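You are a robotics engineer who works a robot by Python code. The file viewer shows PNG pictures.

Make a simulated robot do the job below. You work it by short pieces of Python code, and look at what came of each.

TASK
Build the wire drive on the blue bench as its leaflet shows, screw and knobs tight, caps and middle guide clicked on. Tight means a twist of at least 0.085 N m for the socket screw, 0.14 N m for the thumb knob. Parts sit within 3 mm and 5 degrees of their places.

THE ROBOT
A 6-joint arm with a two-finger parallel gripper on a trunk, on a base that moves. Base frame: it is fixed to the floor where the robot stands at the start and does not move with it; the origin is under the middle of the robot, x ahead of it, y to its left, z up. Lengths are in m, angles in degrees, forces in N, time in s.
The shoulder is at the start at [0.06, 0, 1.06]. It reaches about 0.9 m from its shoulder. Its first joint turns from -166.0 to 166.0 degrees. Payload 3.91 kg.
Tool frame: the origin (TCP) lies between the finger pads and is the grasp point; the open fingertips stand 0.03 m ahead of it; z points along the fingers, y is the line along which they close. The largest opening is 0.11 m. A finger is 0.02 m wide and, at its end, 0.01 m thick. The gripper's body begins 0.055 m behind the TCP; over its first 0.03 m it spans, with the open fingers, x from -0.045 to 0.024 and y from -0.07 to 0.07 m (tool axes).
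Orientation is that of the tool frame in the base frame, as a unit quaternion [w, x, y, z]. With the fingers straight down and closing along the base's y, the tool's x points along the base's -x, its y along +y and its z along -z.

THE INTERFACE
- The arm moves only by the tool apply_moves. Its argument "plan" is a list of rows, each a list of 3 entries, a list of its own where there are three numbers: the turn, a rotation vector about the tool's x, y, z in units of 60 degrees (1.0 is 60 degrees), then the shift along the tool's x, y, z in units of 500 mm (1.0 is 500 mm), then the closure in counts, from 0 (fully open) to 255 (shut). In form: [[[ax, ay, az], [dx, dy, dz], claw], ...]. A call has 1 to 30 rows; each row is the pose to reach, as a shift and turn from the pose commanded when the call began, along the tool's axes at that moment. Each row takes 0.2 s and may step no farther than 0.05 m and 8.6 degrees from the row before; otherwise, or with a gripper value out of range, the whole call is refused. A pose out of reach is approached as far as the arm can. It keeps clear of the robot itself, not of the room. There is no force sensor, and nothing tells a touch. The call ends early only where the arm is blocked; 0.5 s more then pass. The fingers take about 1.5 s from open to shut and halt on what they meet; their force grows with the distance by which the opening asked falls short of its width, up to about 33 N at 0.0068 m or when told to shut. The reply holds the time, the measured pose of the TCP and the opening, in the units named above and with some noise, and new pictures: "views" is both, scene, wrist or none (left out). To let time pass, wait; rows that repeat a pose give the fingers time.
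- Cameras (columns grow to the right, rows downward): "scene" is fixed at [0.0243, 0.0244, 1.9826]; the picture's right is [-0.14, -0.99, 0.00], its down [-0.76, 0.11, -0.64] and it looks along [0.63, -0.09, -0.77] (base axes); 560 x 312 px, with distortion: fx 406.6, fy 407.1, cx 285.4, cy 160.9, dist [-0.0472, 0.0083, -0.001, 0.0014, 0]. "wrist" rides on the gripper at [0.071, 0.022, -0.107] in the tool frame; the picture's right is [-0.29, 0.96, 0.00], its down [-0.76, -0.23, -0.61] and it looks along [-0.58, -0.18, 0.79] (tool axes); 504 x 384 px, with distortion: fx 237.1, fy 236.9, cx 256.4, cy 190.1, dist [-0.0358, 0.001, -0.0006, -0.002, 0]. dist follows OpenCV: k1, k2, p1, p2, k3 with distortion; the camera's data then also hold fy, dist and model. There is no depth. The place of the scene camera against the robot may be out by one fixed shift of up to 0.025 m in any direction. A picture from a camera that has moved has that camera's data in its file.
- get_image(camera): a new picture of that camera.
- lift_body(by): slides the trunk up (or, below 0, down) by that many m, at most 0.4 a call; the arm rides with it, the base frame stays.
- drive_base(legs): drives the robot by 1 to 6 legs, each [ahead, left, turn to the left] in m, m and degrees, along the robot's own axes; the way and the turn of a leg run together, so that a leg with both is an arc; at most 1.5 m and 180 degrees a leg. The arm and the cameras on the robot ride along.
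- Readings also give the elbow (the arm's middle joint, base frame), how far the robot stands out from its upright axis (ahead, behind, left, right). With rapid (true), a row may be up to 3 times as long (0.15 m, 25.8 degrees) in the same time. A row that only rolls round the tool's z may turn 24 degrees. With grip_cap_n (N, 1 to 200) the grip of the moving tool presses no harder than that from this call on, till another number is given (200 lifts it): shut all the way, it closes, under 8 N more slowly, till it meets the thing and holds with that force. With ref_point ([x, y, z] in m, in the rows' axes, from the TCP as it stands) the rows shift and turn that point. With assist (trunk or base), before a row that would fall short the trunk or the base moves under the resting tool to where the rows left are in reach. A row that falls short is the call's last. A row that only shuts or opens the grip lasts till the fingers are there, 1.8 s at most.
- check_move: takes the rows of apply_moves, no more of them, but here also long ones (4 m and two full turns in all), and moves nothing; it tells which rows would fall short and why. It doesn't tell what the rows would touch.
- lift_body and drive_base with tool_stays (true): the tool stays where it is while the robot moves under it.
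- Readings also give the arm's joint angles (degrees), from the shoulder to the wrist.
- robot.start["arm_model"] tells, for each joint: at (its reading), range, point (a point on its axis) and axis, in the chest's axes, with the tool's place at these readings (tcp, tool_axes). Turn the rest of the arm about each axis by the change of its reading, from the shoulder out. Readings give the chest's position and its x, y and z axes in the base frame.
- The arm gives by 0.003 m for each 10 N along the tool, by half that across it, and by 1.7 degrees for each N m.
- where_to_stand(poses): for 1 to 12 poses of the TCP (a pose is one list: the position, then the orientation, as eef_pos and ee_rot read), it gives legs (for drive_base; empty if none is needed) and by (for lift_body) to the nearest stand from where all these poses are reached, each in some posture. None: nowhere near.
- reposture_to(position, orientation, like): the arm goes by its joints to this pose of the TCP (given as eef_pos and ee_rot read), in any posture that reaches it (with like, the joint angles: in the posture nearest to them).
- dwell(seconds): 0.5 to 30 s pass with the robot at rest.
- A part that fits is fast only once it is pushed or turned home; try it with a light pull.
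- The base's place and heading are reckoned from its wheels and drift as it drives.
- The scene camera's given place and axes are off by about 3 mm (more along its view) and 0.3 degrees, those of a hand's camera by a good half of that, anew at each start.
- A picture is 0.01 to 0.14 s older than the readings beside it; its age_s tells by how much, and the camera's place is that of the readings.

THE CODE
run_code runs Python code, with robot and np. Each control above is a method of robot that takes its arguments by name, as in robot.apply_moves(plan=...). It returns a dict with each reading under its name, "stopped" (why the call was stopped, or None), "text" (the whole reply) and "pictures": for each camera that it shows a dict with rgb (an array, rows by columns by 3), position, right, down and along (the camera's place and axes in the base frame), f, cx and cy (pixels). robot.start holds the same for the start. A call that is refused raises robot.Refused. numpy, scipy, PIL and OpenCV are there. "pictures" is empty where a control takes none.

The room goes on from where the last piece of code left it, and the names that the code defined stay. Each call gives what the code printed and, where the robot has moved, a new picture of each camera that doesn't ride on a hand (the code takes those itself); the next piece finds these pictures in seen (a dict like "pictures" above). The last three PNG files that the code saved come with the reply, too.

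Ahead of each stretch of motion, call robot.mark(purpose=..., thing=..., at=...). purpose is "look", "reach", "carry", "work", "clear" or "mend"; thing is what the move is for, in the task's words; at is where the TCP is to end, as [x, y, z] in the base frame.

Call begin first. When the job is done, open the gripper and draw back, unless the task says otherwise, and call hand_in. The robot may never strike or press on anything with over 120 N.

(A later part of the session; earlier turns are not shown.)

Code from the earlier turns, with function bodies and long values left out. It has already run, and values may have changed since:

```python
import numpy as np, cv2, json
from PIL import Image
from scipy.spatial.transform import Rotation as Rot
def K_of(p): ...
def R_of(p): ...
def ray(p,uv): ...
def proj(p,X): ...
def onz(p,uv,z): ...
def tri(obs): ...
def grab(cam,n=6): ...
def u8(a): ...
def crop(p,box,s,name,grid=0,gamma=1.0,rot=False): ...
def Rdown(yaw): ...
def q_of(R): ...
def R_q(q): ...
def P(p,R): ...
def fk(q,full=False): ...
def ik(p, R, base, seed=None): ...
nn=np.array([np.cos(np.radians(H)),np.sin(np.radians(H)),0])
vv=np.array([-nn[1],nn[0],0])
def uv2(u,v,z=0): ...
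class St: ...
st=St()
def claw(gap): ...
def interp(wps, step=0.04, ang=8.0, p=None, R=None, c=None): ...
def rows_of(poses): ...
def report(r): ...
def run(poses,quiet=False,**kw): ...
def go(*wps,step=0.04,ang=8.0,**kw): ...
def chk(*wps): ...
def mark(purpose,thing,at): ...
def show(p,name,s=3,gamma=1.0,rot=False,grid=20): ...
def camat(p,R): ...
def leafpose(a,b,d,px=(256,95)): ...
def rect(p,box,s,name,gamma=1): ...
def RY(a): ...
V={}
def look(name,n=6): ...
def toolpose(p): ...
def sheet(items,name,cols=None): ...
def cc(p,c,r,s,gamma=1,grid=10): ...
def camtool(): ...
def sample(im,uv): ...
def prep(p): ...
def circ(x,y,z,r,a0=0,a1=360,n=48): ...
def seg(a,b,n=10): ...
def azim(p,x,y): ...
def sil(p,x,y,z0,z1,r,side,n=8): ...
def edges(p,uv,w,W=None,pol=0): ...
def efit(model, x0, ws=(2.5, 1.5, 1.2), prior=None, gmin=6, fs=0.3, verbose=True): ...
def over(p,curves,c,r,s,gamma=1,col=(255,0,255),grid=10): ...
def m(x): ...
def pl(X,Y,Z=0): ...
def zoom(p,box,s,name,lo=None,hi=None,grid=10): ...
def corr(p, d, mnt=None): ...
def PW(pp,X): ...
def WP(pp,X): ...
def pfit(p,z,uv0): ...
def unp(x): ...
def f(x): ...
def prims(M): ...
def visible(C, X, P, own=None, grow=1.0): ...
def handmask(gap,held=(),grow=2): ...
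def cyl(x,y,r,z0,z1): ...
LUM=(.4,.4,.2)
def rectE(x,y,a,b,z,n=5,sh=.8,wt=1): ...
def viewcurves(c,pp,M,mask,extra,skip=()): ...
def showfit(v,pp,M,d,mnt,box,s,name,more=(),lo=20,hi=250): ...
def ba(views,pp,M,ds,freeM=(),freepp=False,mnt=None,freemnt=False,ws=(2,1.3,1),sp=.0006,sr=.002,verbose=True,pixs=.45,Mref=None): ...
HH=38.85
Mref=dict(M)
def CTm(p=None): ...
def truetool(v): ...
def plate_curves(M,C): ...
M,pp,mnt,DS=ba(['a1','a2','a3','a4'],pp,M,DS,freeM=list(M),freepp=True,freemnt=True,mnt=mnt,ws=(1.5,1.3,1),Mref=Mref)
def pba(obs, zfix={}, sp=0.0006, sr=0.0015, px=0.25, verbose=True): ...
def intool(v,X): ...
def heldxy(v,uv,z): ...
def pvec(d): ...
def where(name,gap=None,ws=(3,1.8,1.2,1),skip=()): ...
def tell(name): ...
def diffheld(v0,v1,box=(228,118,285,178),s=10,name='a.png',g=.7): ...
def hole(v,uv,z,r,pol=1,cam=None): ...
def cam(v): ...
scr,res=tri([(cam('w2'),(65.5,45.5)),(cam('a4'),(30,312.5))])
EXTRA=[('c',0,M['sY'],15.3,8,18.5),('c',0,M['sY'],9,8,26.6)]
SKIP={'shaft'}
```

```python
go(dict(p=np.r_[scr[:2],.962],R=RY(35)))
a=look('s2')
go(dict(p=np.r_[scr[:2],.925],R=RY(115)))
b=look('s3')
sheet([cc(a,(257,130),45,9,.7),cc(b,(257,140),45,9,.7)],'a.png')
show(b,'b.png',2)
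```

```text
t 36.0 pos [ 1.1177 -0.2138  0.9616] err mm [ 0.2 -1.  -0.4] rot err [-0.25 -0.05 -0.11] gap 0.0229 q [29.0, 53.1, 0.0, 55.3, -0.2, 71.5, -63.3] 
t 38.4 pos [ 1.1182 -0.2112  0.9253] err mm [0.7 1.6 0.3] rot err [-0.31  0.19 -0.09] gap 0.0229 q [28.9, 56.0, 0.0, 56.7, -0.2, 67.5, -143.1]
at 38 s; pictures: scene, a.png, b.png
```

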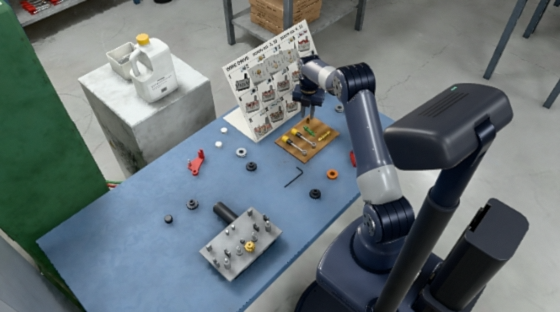

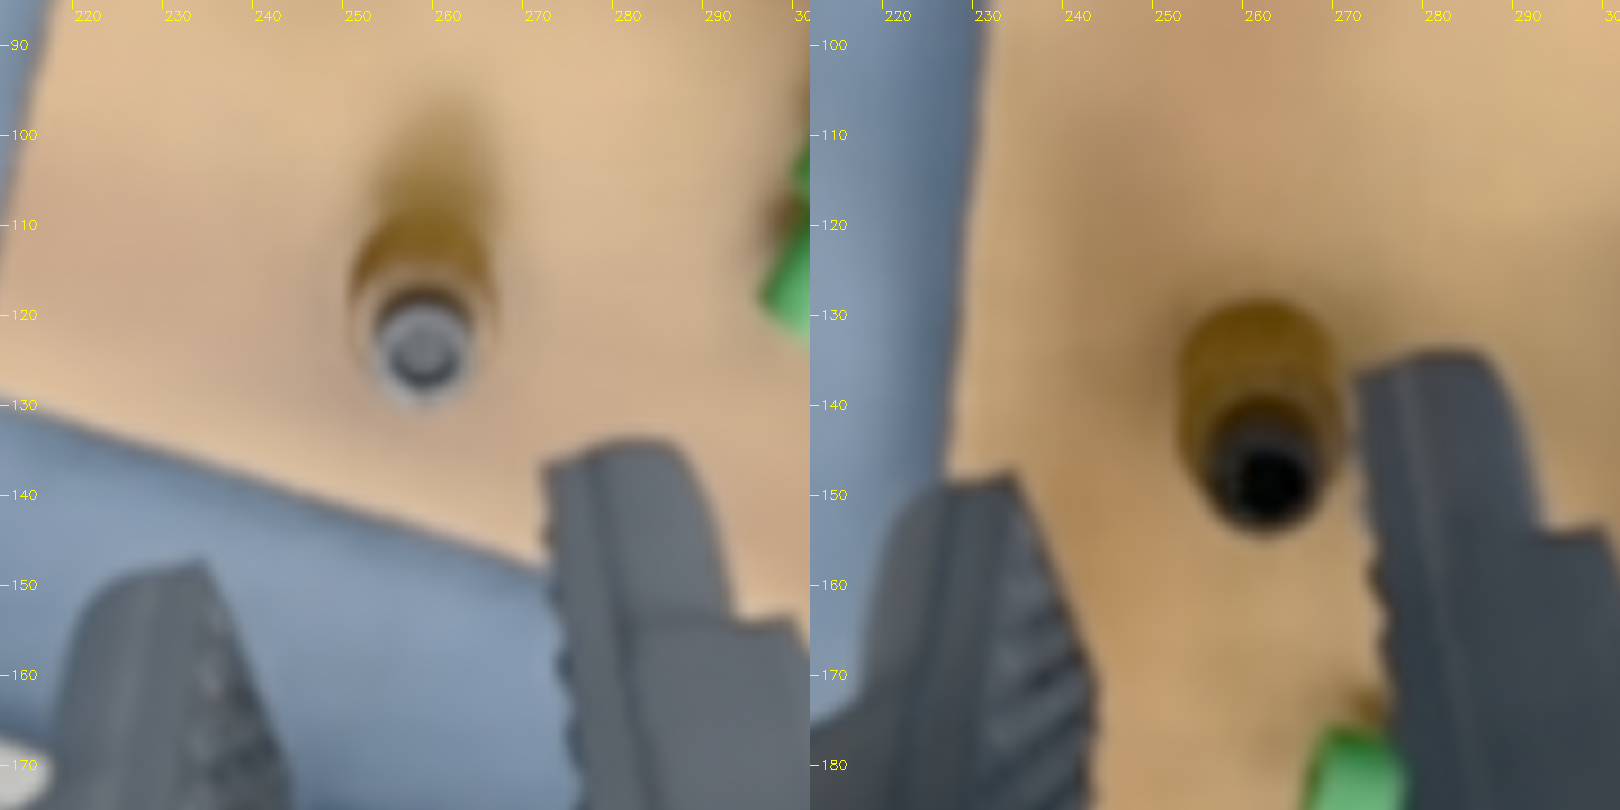

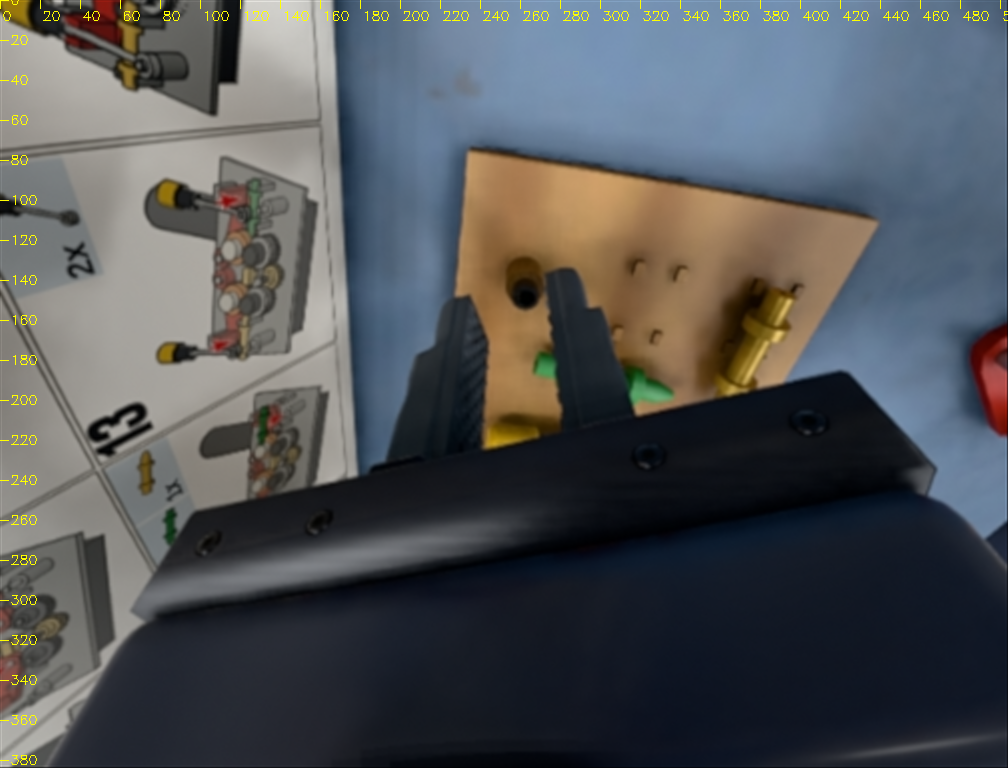

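```python
show(V['s2'],'b.png',2.5)
ob={'w2':{'scr':(65.5,45.5),'tBR':(38,29),'tBL':(149,139.5),'tFL':(216,89)},'s1':{'tBR':(190.3,162),'tBL':(367,172),'tFL':(428,12.5)},'s2':{'scr':(259,124.2)},'s3':{'scr':(262.6,148.5),'tBR':(234.5,74.5)}}
X=pba(ob);sx=X['scr'];print(intool('s3',sx)*1e3)
tl=[]
for v in('s2','s3'):
    c=cam(v);az=azim(c,*sx[:2]);cur=[circ(*sx,.0043,n=24),circ(sx[0],sx[1],sx[2]-.007,.0043,az-70,az+70,10),circ(sx[0],sx[1],sx[2]-.007,.0065,az-90,az+90,12),circ(sx[0],sx[1],X['tBR'][2],.0065,az-70,az+70,12)]
    tl.append(over(c,cur,proj(c,sx)-[0,6],20,20,.6))
sheet(tl,'a.png')
```

```text
scr [ 1.1163 -0.214   0.8874] sd [0.44 0.46 0.98]
tBL [ 1.037  -0.0757  0.87  ] sd [0.69 1.15 1.62]
tBR [ 1.1601 -0.23    0.8681] sd [0.55 0.44 1.24]
tFL [ 0.9209 -0.1666  0.8676] sd [0.59 0.64 1.43]
chi 0.42 {'w2': [0.1, -0.3, 0.0], 's1': [0.1, -0.4, 0.1], 's2': [-0.5, -0.2, -0.2], 's3': [0.2, 0.8, 0.1]}
[-1.9112  3.5466 39.3243]
at 38 s; pictures: b.png, a.png
```

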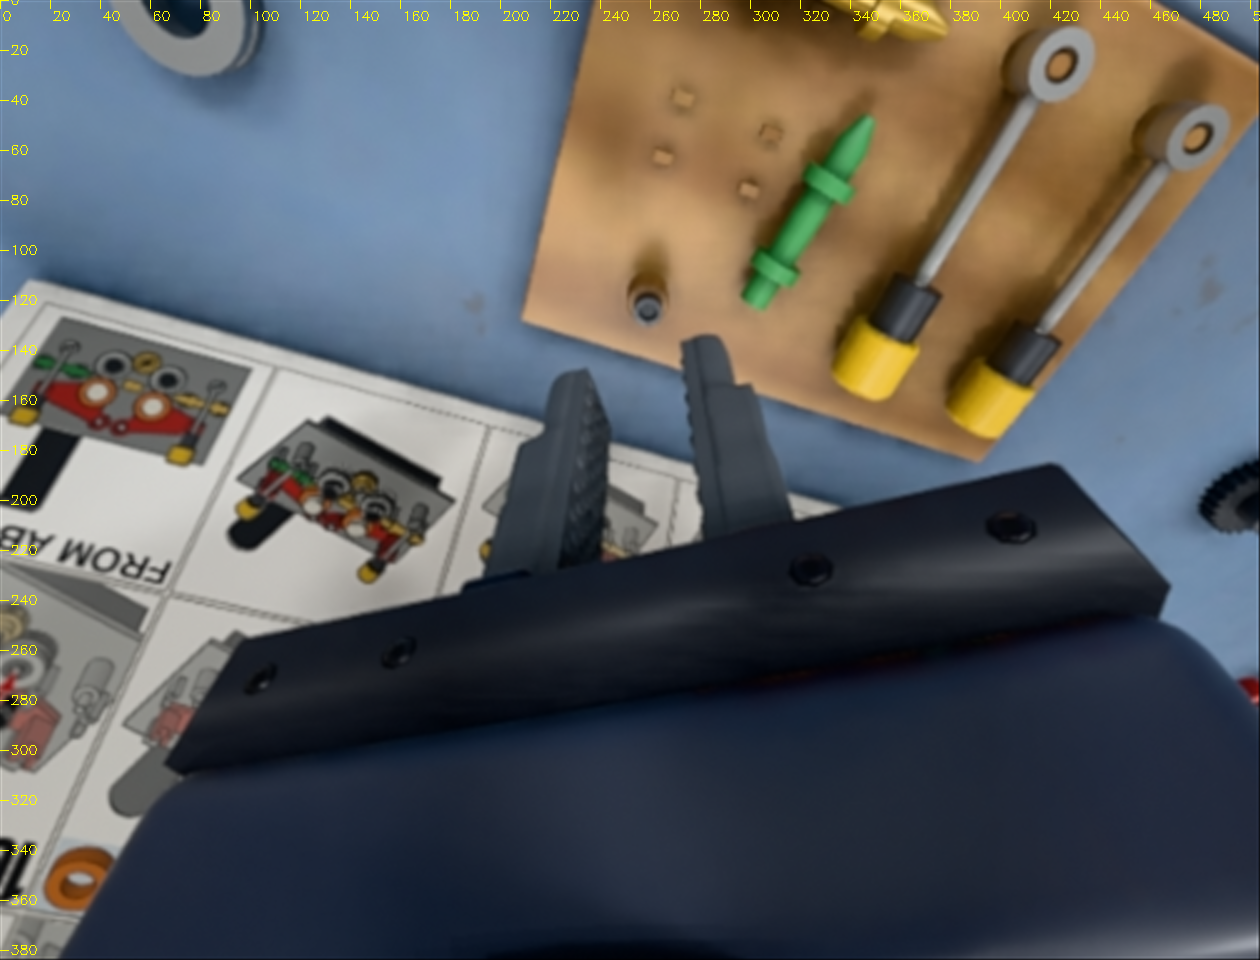

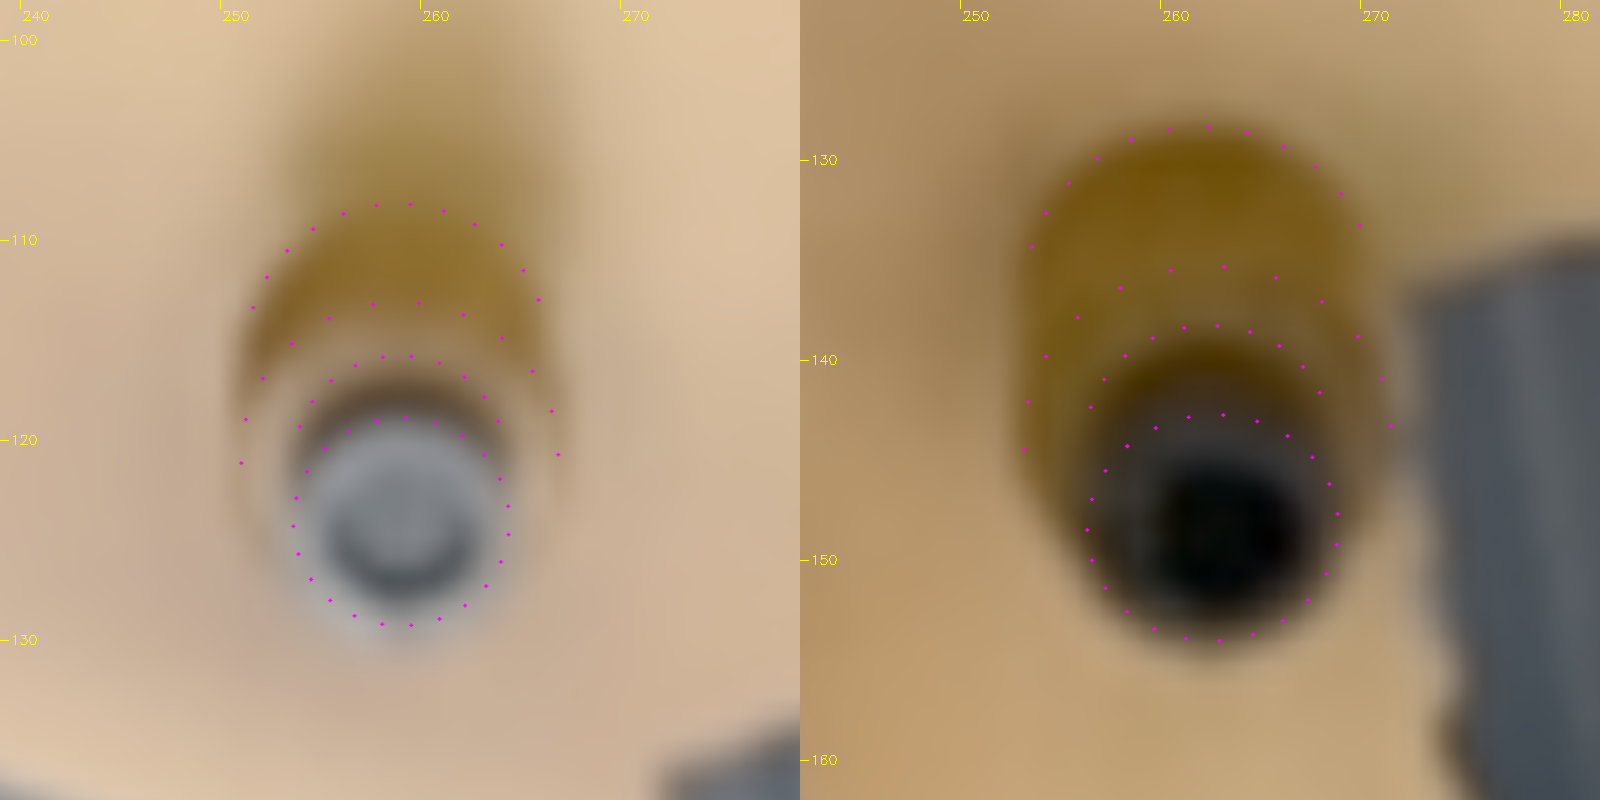

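```python
go(dict(p=st.p+st.R.apply([-.0019,.0035,.0148]),c=claw(.018),n=2))
p=look('s4')
q=CTm(p);Image.fromarray(over(q,[circ(0,0,.0245,.0045,n=24)],(256,152),22,22,.6)).save('a.png')
t,Rt=toolpose(p);print((t-st.p)*1e3,Rt.inv().apply(sx-t)*1e3)
```

```text
t 39.2 pos [ 1.1146 -0.216   0.9101] err mm [ 0.3 -0.9 -0.1] rot err [ 0.28  0.17 -0.09] gap 0.0182 q [29.3, 56.6, 0.0, 58.3, 0.3, 65.1, -143.7] 
[1.9189 1.3782 1.1045] [ 0.295   0.208  23.9308]
at 39 s; pictures: scene, a.png
```

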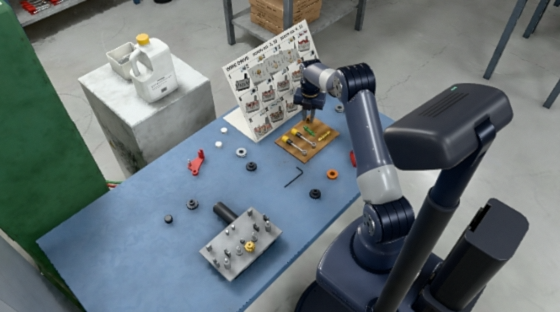

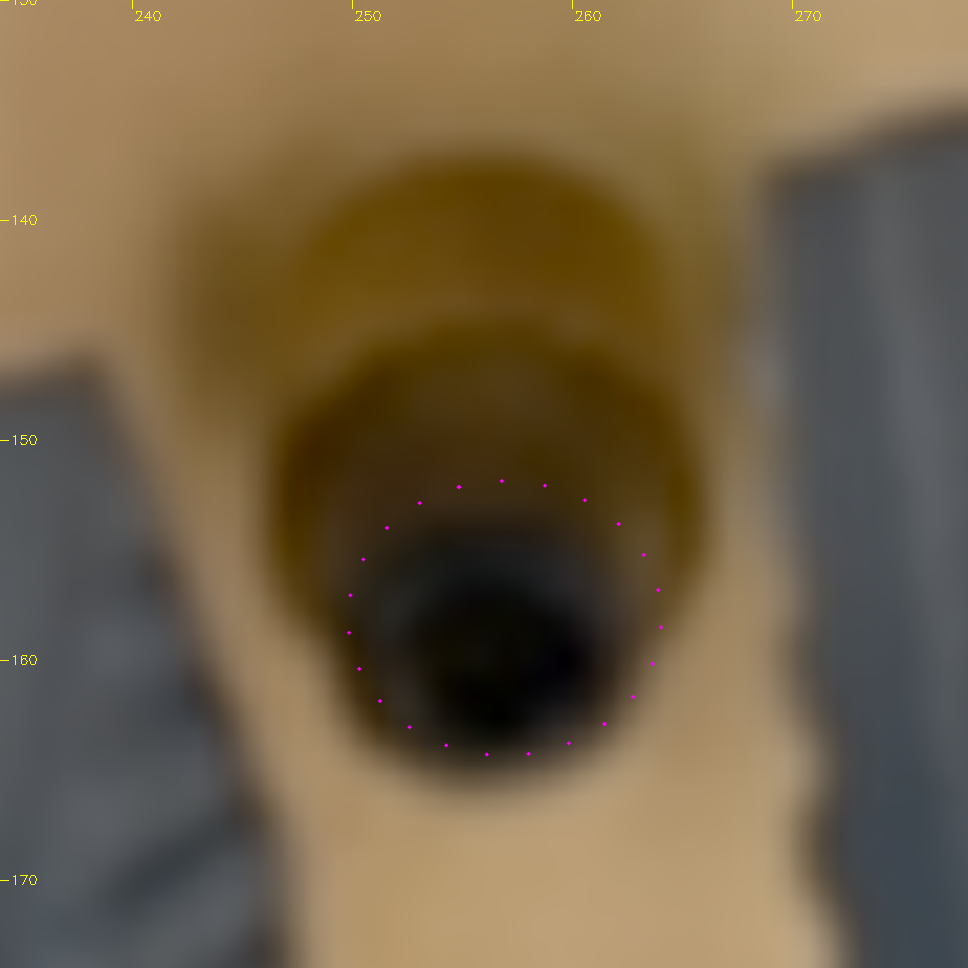

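```python
go(dict(c=255),grip_cap_n=200)
a=look('s5')
if st.last['finger_gap']<.011:
    mark('carry','socket screw',PW(pp,[0,M['sY'],57]))
    go(dict(p=st.p+[0,0,.018],n=2),dict(p=st.p+[0,0,.05]))
b=look('s6')
sheet([cc(a,(256,150),22,18,.6),cc(b,(256,150),22,18,.6)],'a.png')
```

```text
t 40.2 pos [ 1.1145 -0.2156  0.9105] err mm [ 0.2 -0.5  0.3] rot err [ 0.28  0.17 -0.09] gap 0.0086 q [29.3, 56.7, 0.0, 58.3, 0.3, 65.2, -143.7] 
t 41.3 pos [ 1.1148 -0.216   0.9605] err mm [ 0.5 -0.9  0.3] rot err [ 0.28  0.17 -0.09] gap 0.0086 q [29.4, 52.5, 0.0, 56.6, 0.3, 71.0, -143.8]
at 41 s; pictures: scene, a.png
```

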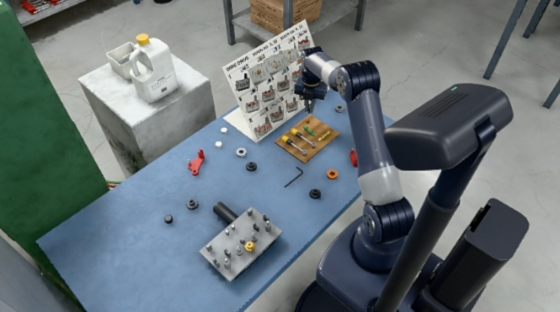

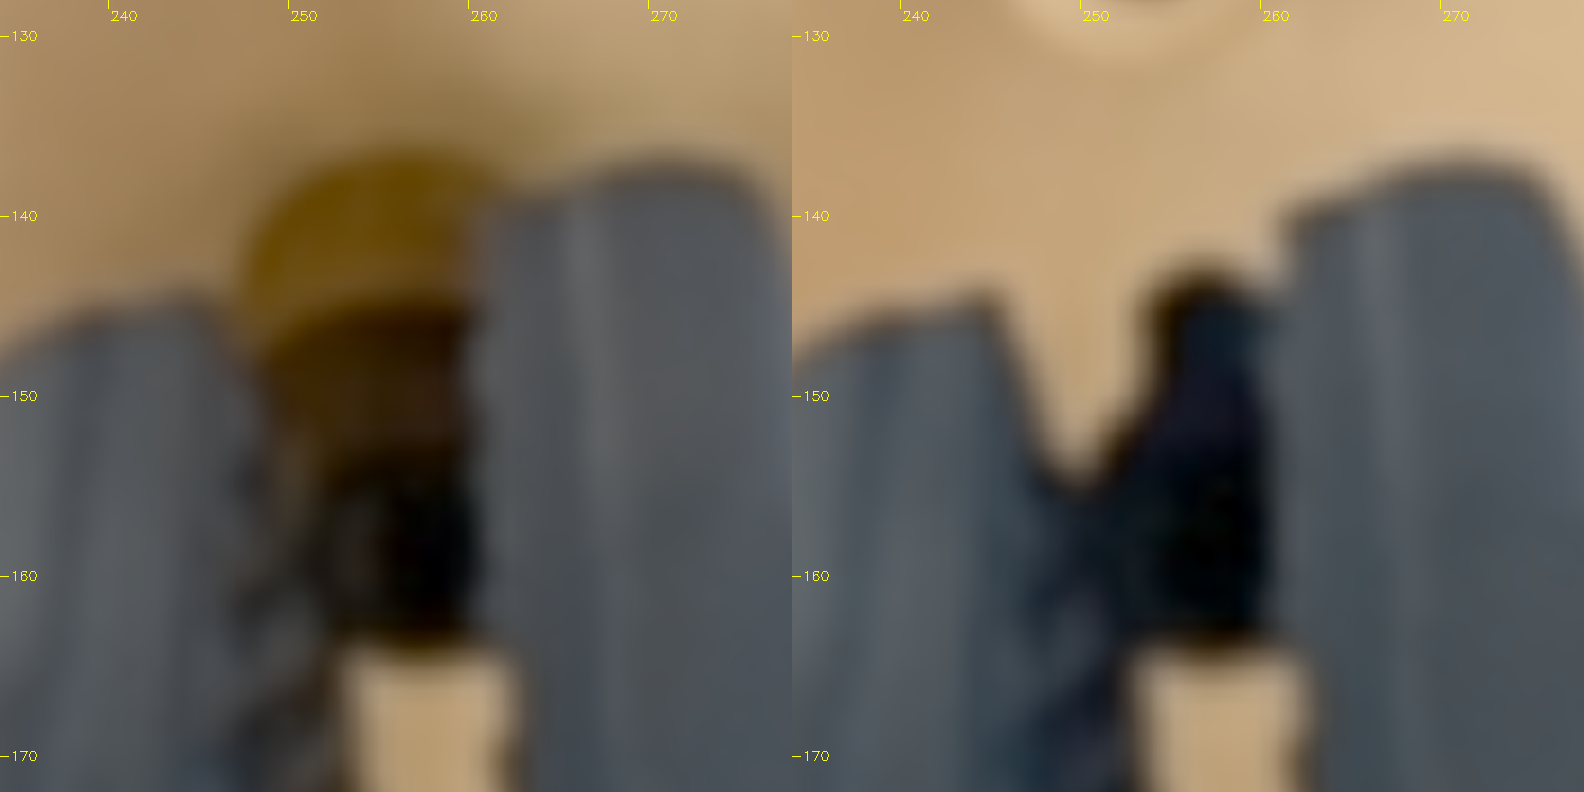

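```python
print(onz(CTm(),(257,158.4),.0243)*1e3,[ (z,np.round(onz(CTm(),(256.9,146.3),z)*1e3,2)) for z in(.039,.041,.043)])
HELD=dict(top=np.array([0,0,.0243]),h=.0167,mask=[cyl(-.0018,.0008,.005,.02,.042)])
def PL(X,Y,Z): return PW(pp,[X,Y,Z])
def yawpath(ps,y0,y1):
    L=np.cumsum([np.linalg.norm(b-a) for a,b in zip([st.p]+ps[:-1],ps)]);return [dict(p=p,R=RY(y0+(y1-y0)*l/L[-1])) for p,l in zip(ps,L)]
E0=np.array([1.2,.3,1.5])
ps=[st.p+[-.08,.04,.05],PL(90,-25,118),PL(20,-35,108),PL(0-E0[0],M['sY']-E0[1],82)]
print(chk(*yawpath(ps,115,200)))
go(*yawpath(ps,115,200),step=.045)
b=where('s7');showfit('s7',pp,M,DS['s7'],mnt,(100,0,440,240),4.5,'a.png');
```

```text
[-0.0507  0.0331 24.3   ] [(0.039, array([ 0.94,  0.31, 39.  ])), (0.041, array([-0.03,  0.03, 41.  ])), (0.043, array([-1.  , -0.25, 43.  ]))]
every row is in reach
t 45.5 pos [0.5892 0.0545 0.9865] err mm [-0.4 -0.4 -1.2] rot err [-0.2  -0.11  0.07] gap 0.0086 q [-43.5, 22.9, 0.0, 101.5, -0.1, 55.7, -155.9] 
s7 d mm [ 1.74  0.65 -0.32] deg [-0.11  0.26  0.02] n 425 rms 0.24
tool [  0.15 -36.54  82.53] true-cmd [1.35 1.01 0.53] sd [0.21 0.21 0.09] tilt [ 0.26 -0.39]
held bottom [  0.34 -36.82  41.54]
at 46 s; pictures: scene, a.png
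```

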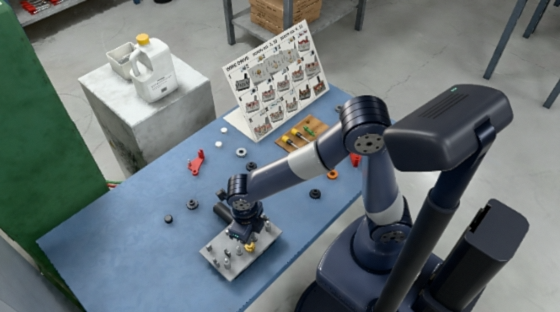

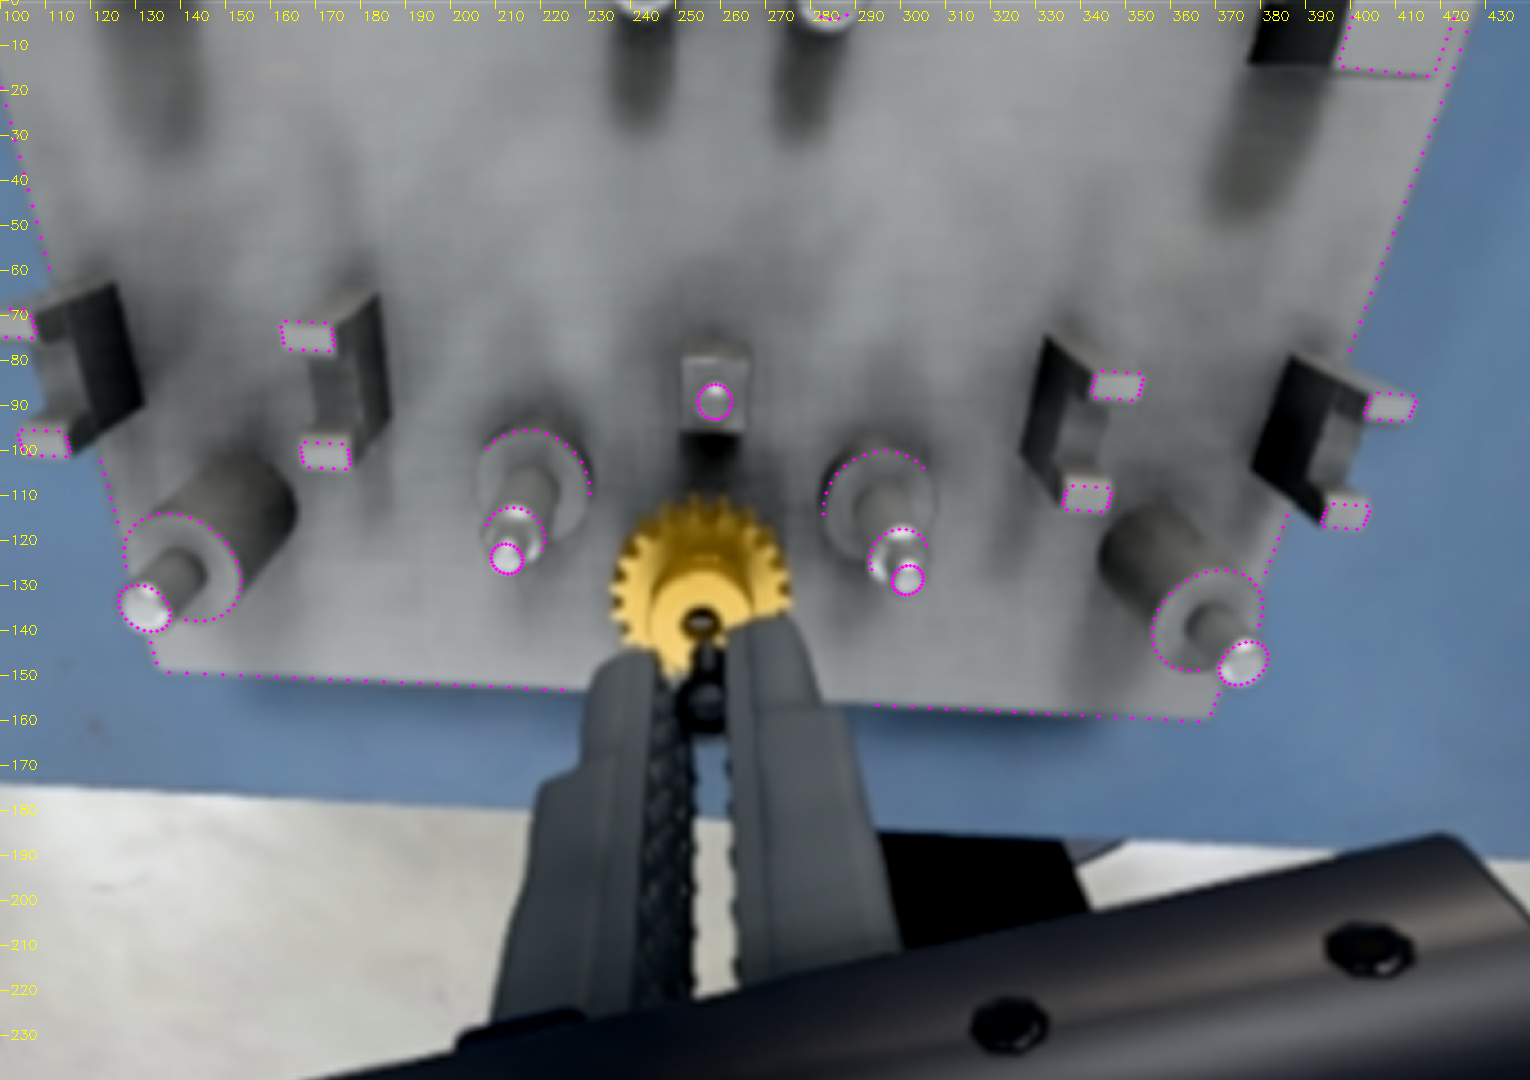

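```python
KV=['a1','a2','a3','a4','a6','a9','s7']
def refit(views,free=None):
    global M,pp,mnt
    M,pp,mnt,d=ba(views,pp,M,DS,freeM=free or [k for k in M if k not in('mS','mSZ')],freepp=True,freemnt=True,mnt=mnt,ws=(1.3,1),Mref=Mref);DS.update(d)
    print({k:round(float(v),1) for k,v in M.items()});print(pp,np.degrees(pp[3]),'mnt',mnt[:3]*1e3,np.degrees(mnt[3:]))
refit(KV)
o=[(cam(v),hole(v,proj(cam(v),PL(0,M['sY'],26.6)),pp[2]+.0266,.003)[0]) for v in('a9','s7')];X,res=tri(o);print('pinion hole',WP(pp,X),res)
print(onz(CTm(),(257,158.4),.0243)*1e3,onz(CTm(),(256.9,146.3),.041)*1e3)
for g_,obs in((.05004,[(214.8,152.3),(225.7,175.6),(293.7,130.5)]),): print(onz(CTm(),obs,.03).ravel()*1e3)
for v in KV: tell(v)
```

```text
a1 d mm [-0.7   0.08  0.24] deg [-0.11  0.05  0.12] n 442 rms 0.2
a2 d mm [0.3  0.57 0.39] deg [ 0.02 -0.01  0.01] n 429 rms 0.17
a3 d mm [-0.3   0.    0.23] deg [-0.14  0.   -0.12] n 351 rms 0.23
a4 d mm [-0.05 -0.31 -0.53] deg [ 0.01  0.06 -0.03] n 366 rms 0.17
a6 d mm [-0.2  -0.36  0.22] deg [-0.   -0.01  0.06] n 336 rms 0.17
a9 d mm [ 0.26 -0.19 -0.41] deg [ 0.02 -0.07 -0.01] n 455 rms 0.2
s7 d mm [ 0.69  0.21 -0.13] deg [-0.02  0.16 -0.02] n 433 rms 0.2
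{'L': 106.4, 'W': 66.6, 'sY': -37.3, 'sZ': 21.4, 'sR': 5.2, 'sH': 2.2, 'sCR': 8.3, 'sCZ': 7.5, 'aX': 29.7, 'aY': -23.4, 'aZ': 39.2, 'aR': 2.2, 'aSZ': 30.0, 'aSR': 4.4, 'aCR': 9.5, 'aCZ': 8.1, 'rX': 81.2, 'rY': -30.7, 'rZ': 46.1, 'rR': 3.7, 'rSZ': 31.6, 'rSR': 8.8, 'pX': 11.9, 'pY': 47.2, 'pZ': 18.8, 'pR': 4.3, 'mY': -4.9, 'mZ': 20.1, 'mR': 2.5, 'mS': 5.0, 'mSZ': 12.0, 'c1': 57.2, 'c2': 98.5, 'cY': -5.0, 'cZ': 29.3, 'cT': 3.5, 'cI': 6.5, 'cO': 10.0, 'tX': 81.4, 'tY': 46.8, 'tZ': 27.4, 'tA': 6.5, 'tB': 4.0}
[0.6192 0.0774 0.9055 0.6786] 38.8820587699689 mnt [ 1.112  -0.4899  0.014 ] [-0.1222  0.0596 -0.0195]
pinion hole [ -0.2469 -37.654   28.3693] [array([ 0.1, -0. ]), array([0.1, 0. ])]
[ 0.1511  0.3636 24.3   ] [ 0.1478  0.3469 41.    ]
[  9.2659 -25.4459  30.      -9.7788 -25.2814  30.       9.2736  26.5676  30.    ]
tool [ 54.39  -5.94 175.42] true-cmd [ 0.17 -0.05  0.93] sd [552.52 343.46 214.42] tilt [ 0.06 -0.07]
held bottom [ 54.44  -5.99 134.42]
tool [ -5.63 -42.42 150.34] true-cmd [-0.24  0.11  0.85] sd [552.52 343.46 214.42] tilt [0.19 0.01]
held bottom [ -5.49 -42.42 109.34]
tool [ -0.11 -35.18  87.98] true-cmd [1.06 0.68 1.5 ] sd [552.52 343.46 214.42] tilt [ 0.17 -0.04]
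held bottom [  0.02 -35.2   46.98]
tool [  0.11 -37.03  79.91] true-cmd [1.72 0.4  1.42] sd [552.52 343.46 214.42] tilt [ 0.16 -0.17]
held bottom [  0.22 -37.15  38.91]
tool [  0.5  -38.35  66.26] true-cmd [ 1.59 -0.26  1.03] sd [552.52 343.46 214.42] tilt [ 0.19 -0.18]
held bottom [  0.64 -38.48  25.26]
tool [ -0.21 -38.43 101.82] true-cmd [1.08 0.06 2.09] sd [552.52 343.46 214.42] tilt [0.08 0.02]
held bottom [ -0.16 -38.42  60.82]
tool [ -0.06 -37.    82.71] true-cmd [0.98 0.17 0.56] sd [552.52 343.46 214.42] tilt [ 0.26 -0.26]
held bottom [  0.13 -37.18  41.72]
at 46 s; pictures: none, as the robot has not moved
```

```python
HELD['top']=np.array([.00015,.00035,.0243])
b=tell('s7');T=np.array([-.1,-37.45])
go(dict(p=st.p+pvec(np.r_[T,29.5]-b),n=2))
b=where('s8');Image.fromarray(cc(V['s8'],(256,150),25,16,.6)).save('a.png')
```

```text
tool [ -0.06 -37.    82.71] true-cmd [0.98 0.17 0.56] sd [552.52 343.46 214.42] tilt [ 0.26 -0.26]
held bottom [  0.4  -36.92  41.72]
t 46.2 pos [0.5894 0.0534 0.9757] err mm [ 0.5 -1.5  0.2] rot err [-0.2  -0.11  0.07] gap 0.0086 q [-43.6, 24.2, 0.0, 102.3, -0.1, 53.7, -155.9] 
s8 d mm [1.12 0.87 0.58] deg [-0.06  0.19  0.  ] n 424 rms 0.21
tool [ -0.13 -36.97  71.19] true-cmd [1.41 0.72 1.25] sd [0.19 0.19 0.08] tilt [ 0.23 -0.32]
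held bottom [  0.31 -36.94  30.19]
at 46 s; pictures: scene, a.png
```

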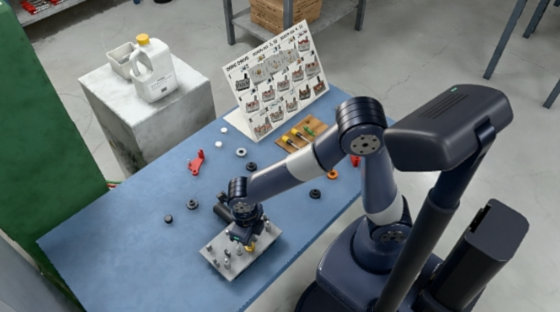

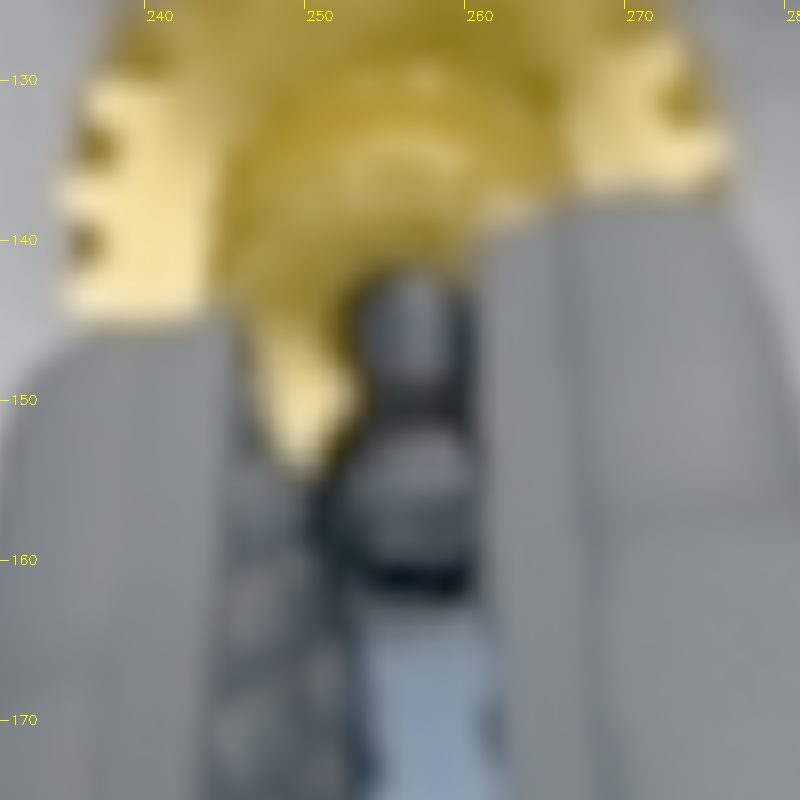

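```python
go(dict(p=st.p+pvec([-.35,-.45,-1.5])),dict(p=st.p+pvec([-.35,-.45,-7]),n=2))
b=where('s9')
if b[2]<24.3:
    go(dict(p=st.p+pvec([0,0,-4]),n=2));b=where('s10')
sheet([cc(V[k],(256,150),25,16,.6) for k in('s9','s10') if k in V],'a.png')
```

```text
t 47.1 pos [0.5903 0.0537 0.9683] err mm [ 2.  -1.2 -0.2] rot err [-0.36 -0.07  0.07] gap 0.0086 q [-43.6, 24.9, 0.0, 102.7, -0.1, 52.6, -155.8] 
s9 d mm [ 1.16 -0.54 -0.69] deg [-0.14  0.2   0.04] n 416 rms 0.21
tool [ -0.13 -37.52  64.54] true-cmd [1.76 0.62 1.59] sd [0.18 0.18 0.08] tilt [ 0.25 -0.32]
held bottom [  0.32 -37.49  23.54]
t 47.7 pos [0.588  0.0535 0.9661] err mm [-0.3 -1.4  1.6] rot err [-0.36 -0.07  0.23] gap 0.0086 q [-43.7, 25.4, 0.0, 102.7, -0.2, 52.2, -155.8] 
s10 d mm [0.33 0.1  0.6 ] deg [-0.14  0.19  0.09] n 420 rms 0.23
tool [ -0.71 -37.22  61.72] true-cmd [1.18 0.92 2.78] sd [0.18 0.17 0.08] tilt [ 0.3  -0.32]
held bottom [ -0.21 -37.19  20.72]
at 48 s; pictures: scene, a.png
```

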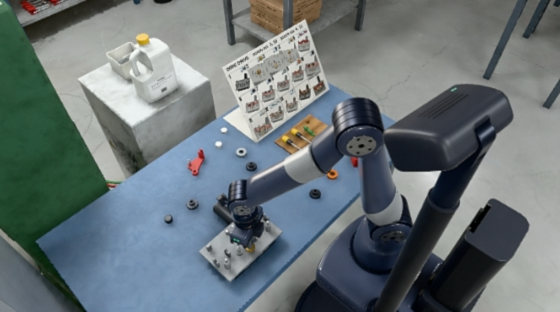

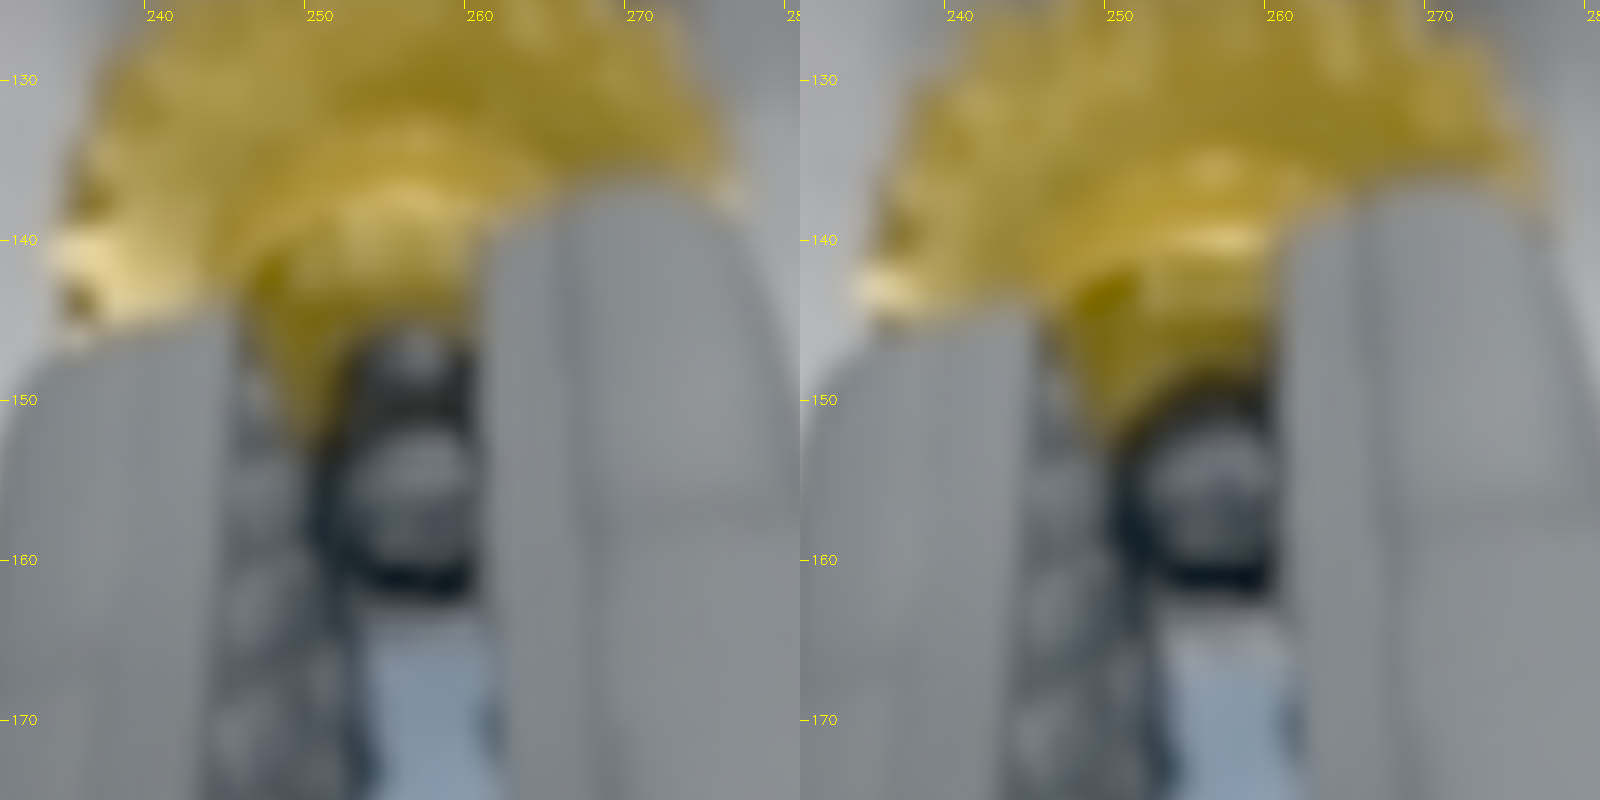

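```python
def yaw_now(): 
    x=st.R.apply([-1,0,0]);return np.degrees(np.arctan2(x[1],x[0]))-HH
def twist(deg,dz=0,per=20,c=None,**kw):
    n=int(np.ceil(abs(deg)/per));c=st.c if c is None else c
    poses=[(st.p+np.array([0,0,dz*i/n]),Rot.from_euler('z',deg*i/n,degrees=True)*st.R,c) for i in range(1,n+1)]
    return run(poses,**kw)
mark('work','socket screw',st.p-[0,0,.004])
try: twist(-160,-.0005)
except robot.Refused as e:
    print(e);twist(-160,0)
b=where('s11');Image.fromarray(cc(V['s11'],(256,150),25,16,.6)).save('a.png')
```

```text
t 49.9 pos [0.5882 0.0539 0.9656] err mm [-0.1 -1.   1.6] rot err [ 0.16 -0.02  0.03] gap 0.0086 q [-43.6, 25.3, 0.0, 102.9, 0.0, 51.7, 4.2] 
s11 d mm [0.61 0.69 0.35] deg [ 0.02 -0.11 -0.13] n 305 rms 0.2
tool [  0.54 -36.96  61.02] true-cmd [2.43 1.18 2.58] sd [0.18 0.22 0.16] tilt [0.06 0.01]
held bottom [  0.41 -37.29  20.02]
at 50 s; pictures: scene, a.png
```

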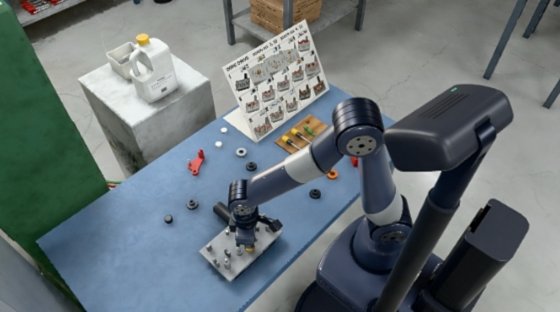

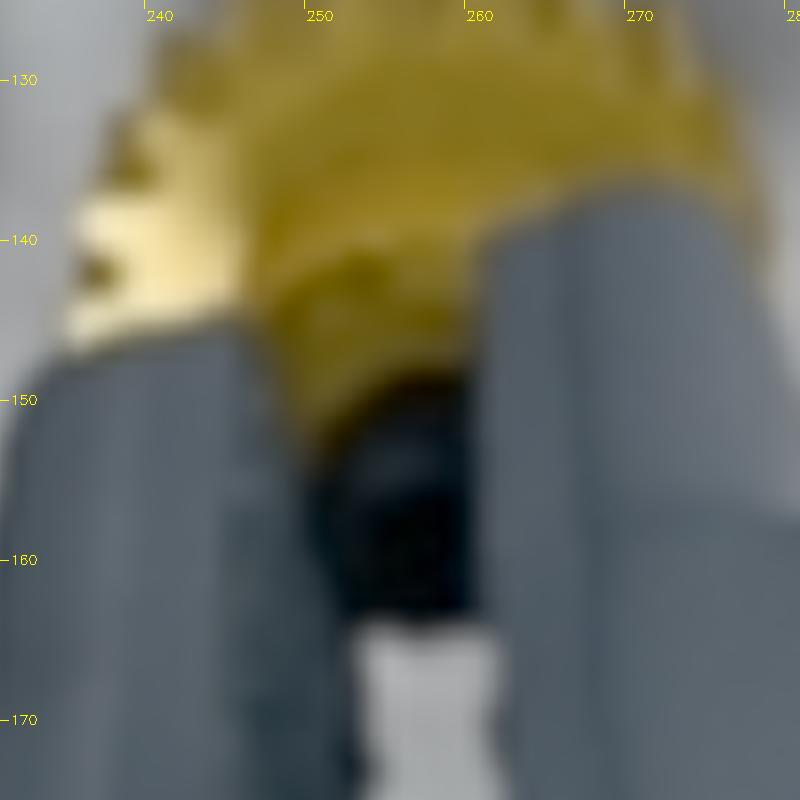

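```python
twist(-160,-.0006)
b=where('s12');Image.fromarray(cc(V['s12'],(256,150),25,16,.6)).save('a.png')
```

```text
t 51.8 pos [0.5892 0.0541 0.9657] err mm [ 0.9 -0.8  2.3] rot err [ 0.03 -0.32  0.07] gap 0.0086 q [-43.7, 25.3, 0.0, 103.0, -0.3, 51.6, 164.5] 
s12 d mm [-0.13 -0.38  1.28] deg [0.11 0.16 0.18] n 350 rms 0.23
tool [ -0.35 -37.7   61.09] true-cmd [1.54 0.45 3.25] sd [0.15 0.18 0.09] tilt [-0.06  0.23]
held bottom [ -0.35 -37.15  20.1 ]
at 52 s; pictures: scene, a.png
```

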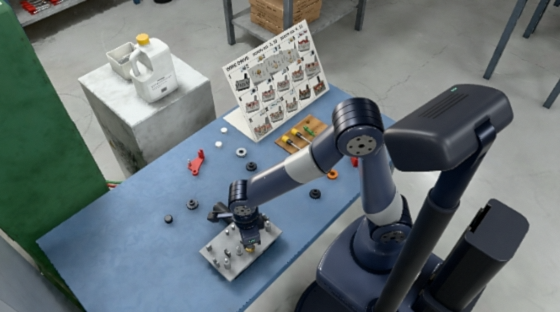

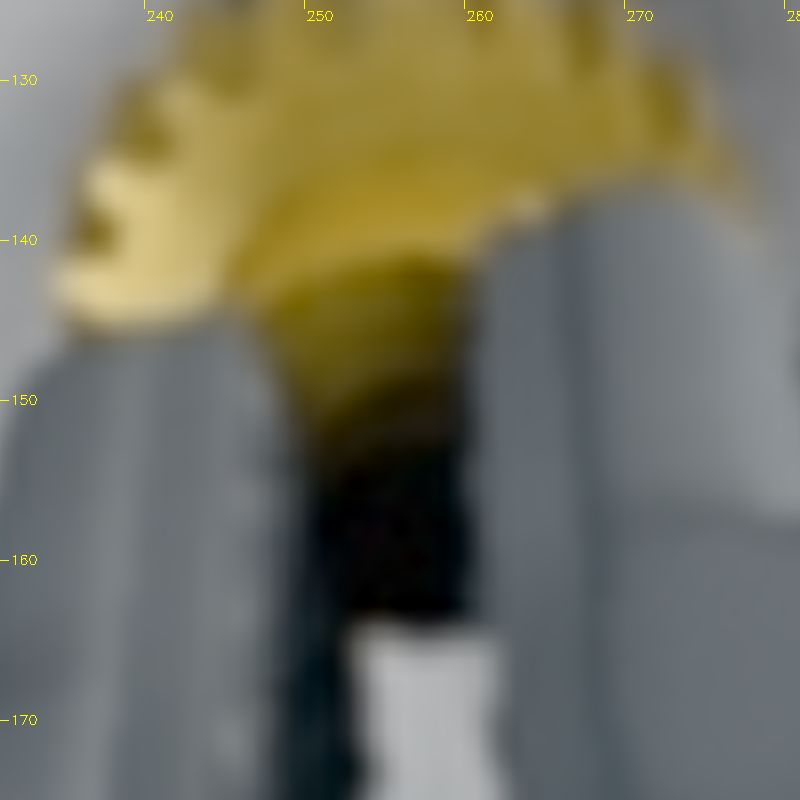

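```python
go(dict(p=st.p+[0,0,.0038]))
b=where('s13');sheet([cc(V[k],(256,150),25,16,.6) for k in('s12','s13')],'a.png')
```

```text
t 52.2 pos [0.5892 0.0541 0.9657] err mm [ 0.9 -0.8 -1.5] rot err [-0.06 -0.25  0.07] gap 0.0086 q [-43.7, 25.2, 0.0, 103.0, -0.3, 51.7, 164.4] 
s13 d mm [-0.06 -0.49  1.31] deg [0.14 0.15 0.1 ] n 357 rms 0.25
tool [ -0.37 -37.68  61.06] true-cmd [ 1.52  0.46 -0.58] sd [0.15 0.18 0.09] tilt [-0.02  0.22]
held bottom [ -0.34 -37.15  20.06]
at 52 s; pictures: scene, a.png
```

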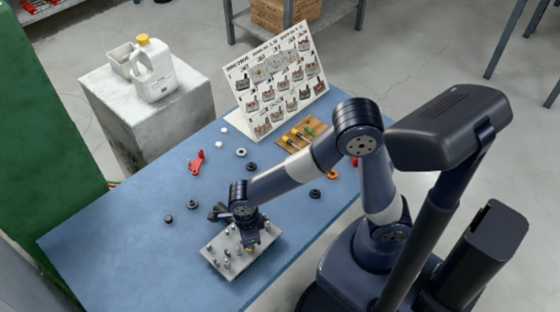

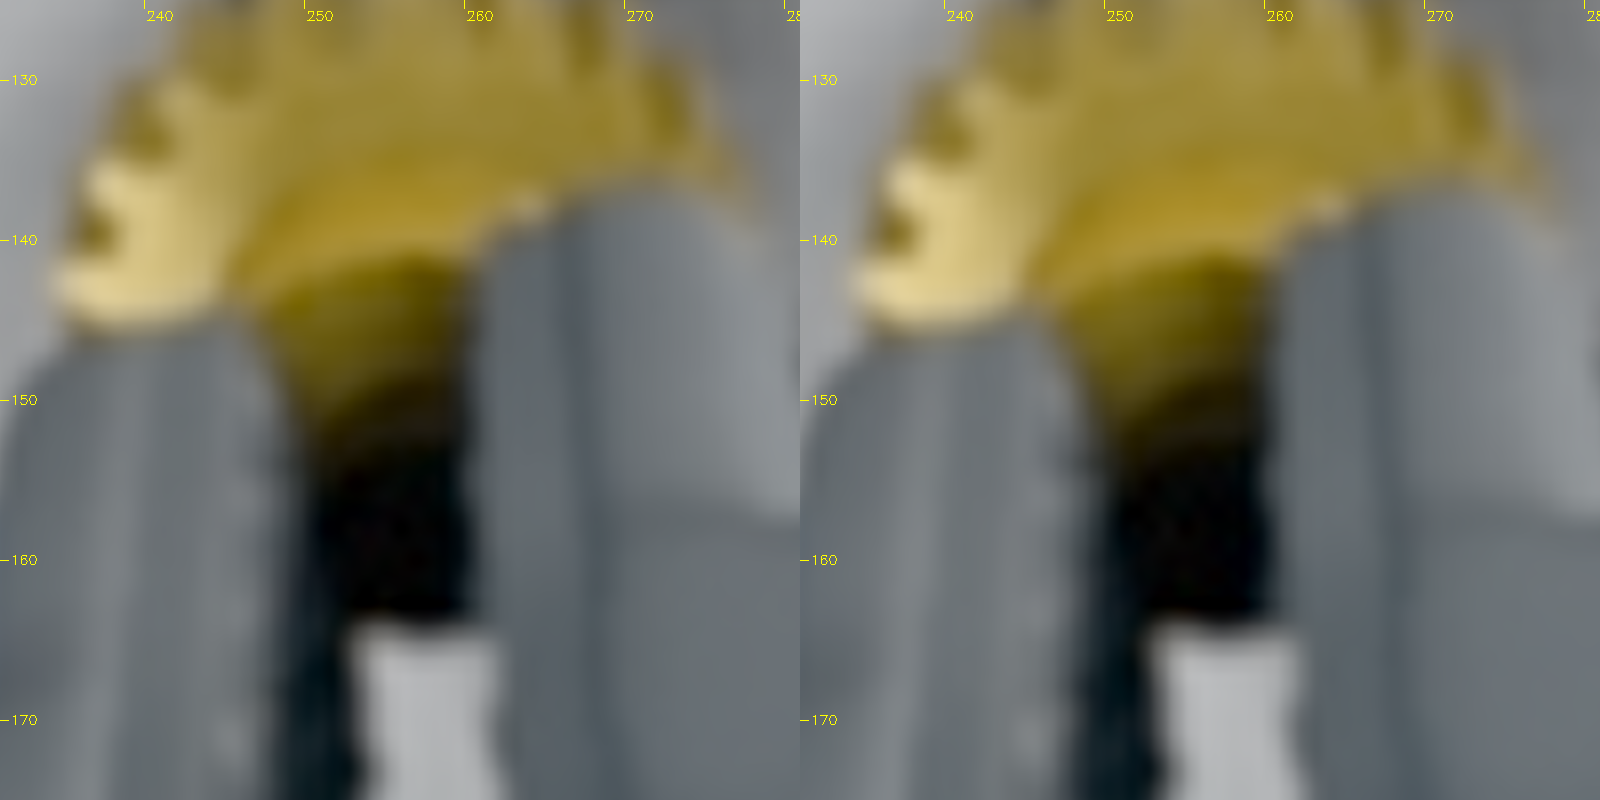

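```python
def yawerr(v):
    t,Rt=truetool(v);return np.degrees((Rt*V[v]['cmd'][1].inv()).as_rotvec()[2])
def where(name,gap=None,ws=(3,1.8,1.2,1),skip=(),quiet=False):
    p=look(name);gap=st.last['finger_gap'] if gap is None else gap
    p['mask']=handmask(gap,HELD['mask'] if HELD else ());p['extra']=list(EXTRA);p['skip']=set(SKIP)|set(skip)
    _,_,_,d=ba([name],pp,M,{},mnt=mnt,ws=ws,sp=.001,verbose=False);DS.update(d)
    return tell(name)
def tell(name):
    t,Rt=truetool(name);p=V[name]
    s='%s tool %s true-cmd %s tilt %s yawerr %.2f d %s'%(name,np.round(WP(pp,t),2),np.round(WP(pp,t)-WP(pp,p['cmd'][0]),2),np.round(np.degrees(WP(pp,pp[:3]+Rt.apply([0,0,1]))[:2]/1e3),2),yawerr(name),np.round(DS[name][:3]*1e3,1))
    b=WP(pp,t)
    if HELD:
        b=WP(pp,t+Rt.apply(HELD['top']+[0,0,HELD['h']]));s+=' HELD '+str(np.round(b,2))
    print(s);return b
def report(r):
    print('  t',r['time'],'gap',r['finger_gap'],'q7',r['joint angles'][6],'eef-cmd',np.round((np.array(r['eef_pos'])-st.p)*1e3,1),'STOP:'+str(r['stopped']) if r['stopped'] else '')
def rewind(deg,gap,dp=(0,0,0),per=23):
    n=int(np.ceil(deg/per));c=claw(gap);dp=np.array(dp,float)
    poses=[(st.p.copy(),st.R,c)]+[(st.p+dp*min(1,i/3),Rot.from_euler('z',deg*i/n,degrees=True)*st.R,c) for i in range(1,n+1)]
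    return run(poses)
def stroke(deg,dz,per=22,**kw):
    n=int(np.ceil(deg/per))
    poses=[(st.p.copy(),st.R,255)]+[(st.p+np.array([0,0,dz*i/n]),Rot.from_euler('z',-deg*i/n,degrees=True)*st.R,255) for i in range(1,n+1)]
    return run(poses,**kw)
rewind(325,.015,pvec([.3,.1,-2.0]))
where('t1o')
Image.fromarray(cc(V['t1o'],(256,150),25,16,.6)).save('a.png')
```

```text
t 56.3 gap 0.0152 q7 -161.2 eef-cmd [ 0.9 -0.4  0.4] 
t1o tool [ -0.62 -36.85  60.75] true-cmd [0.97 1.19 1.11] tilt [-0.03 -0.24] yawerr 0.18 d [0.2 0.7 0.3] HELD [ -0.39 -36.74  19.75]
at 56 s; pictures: scene, a.png
```

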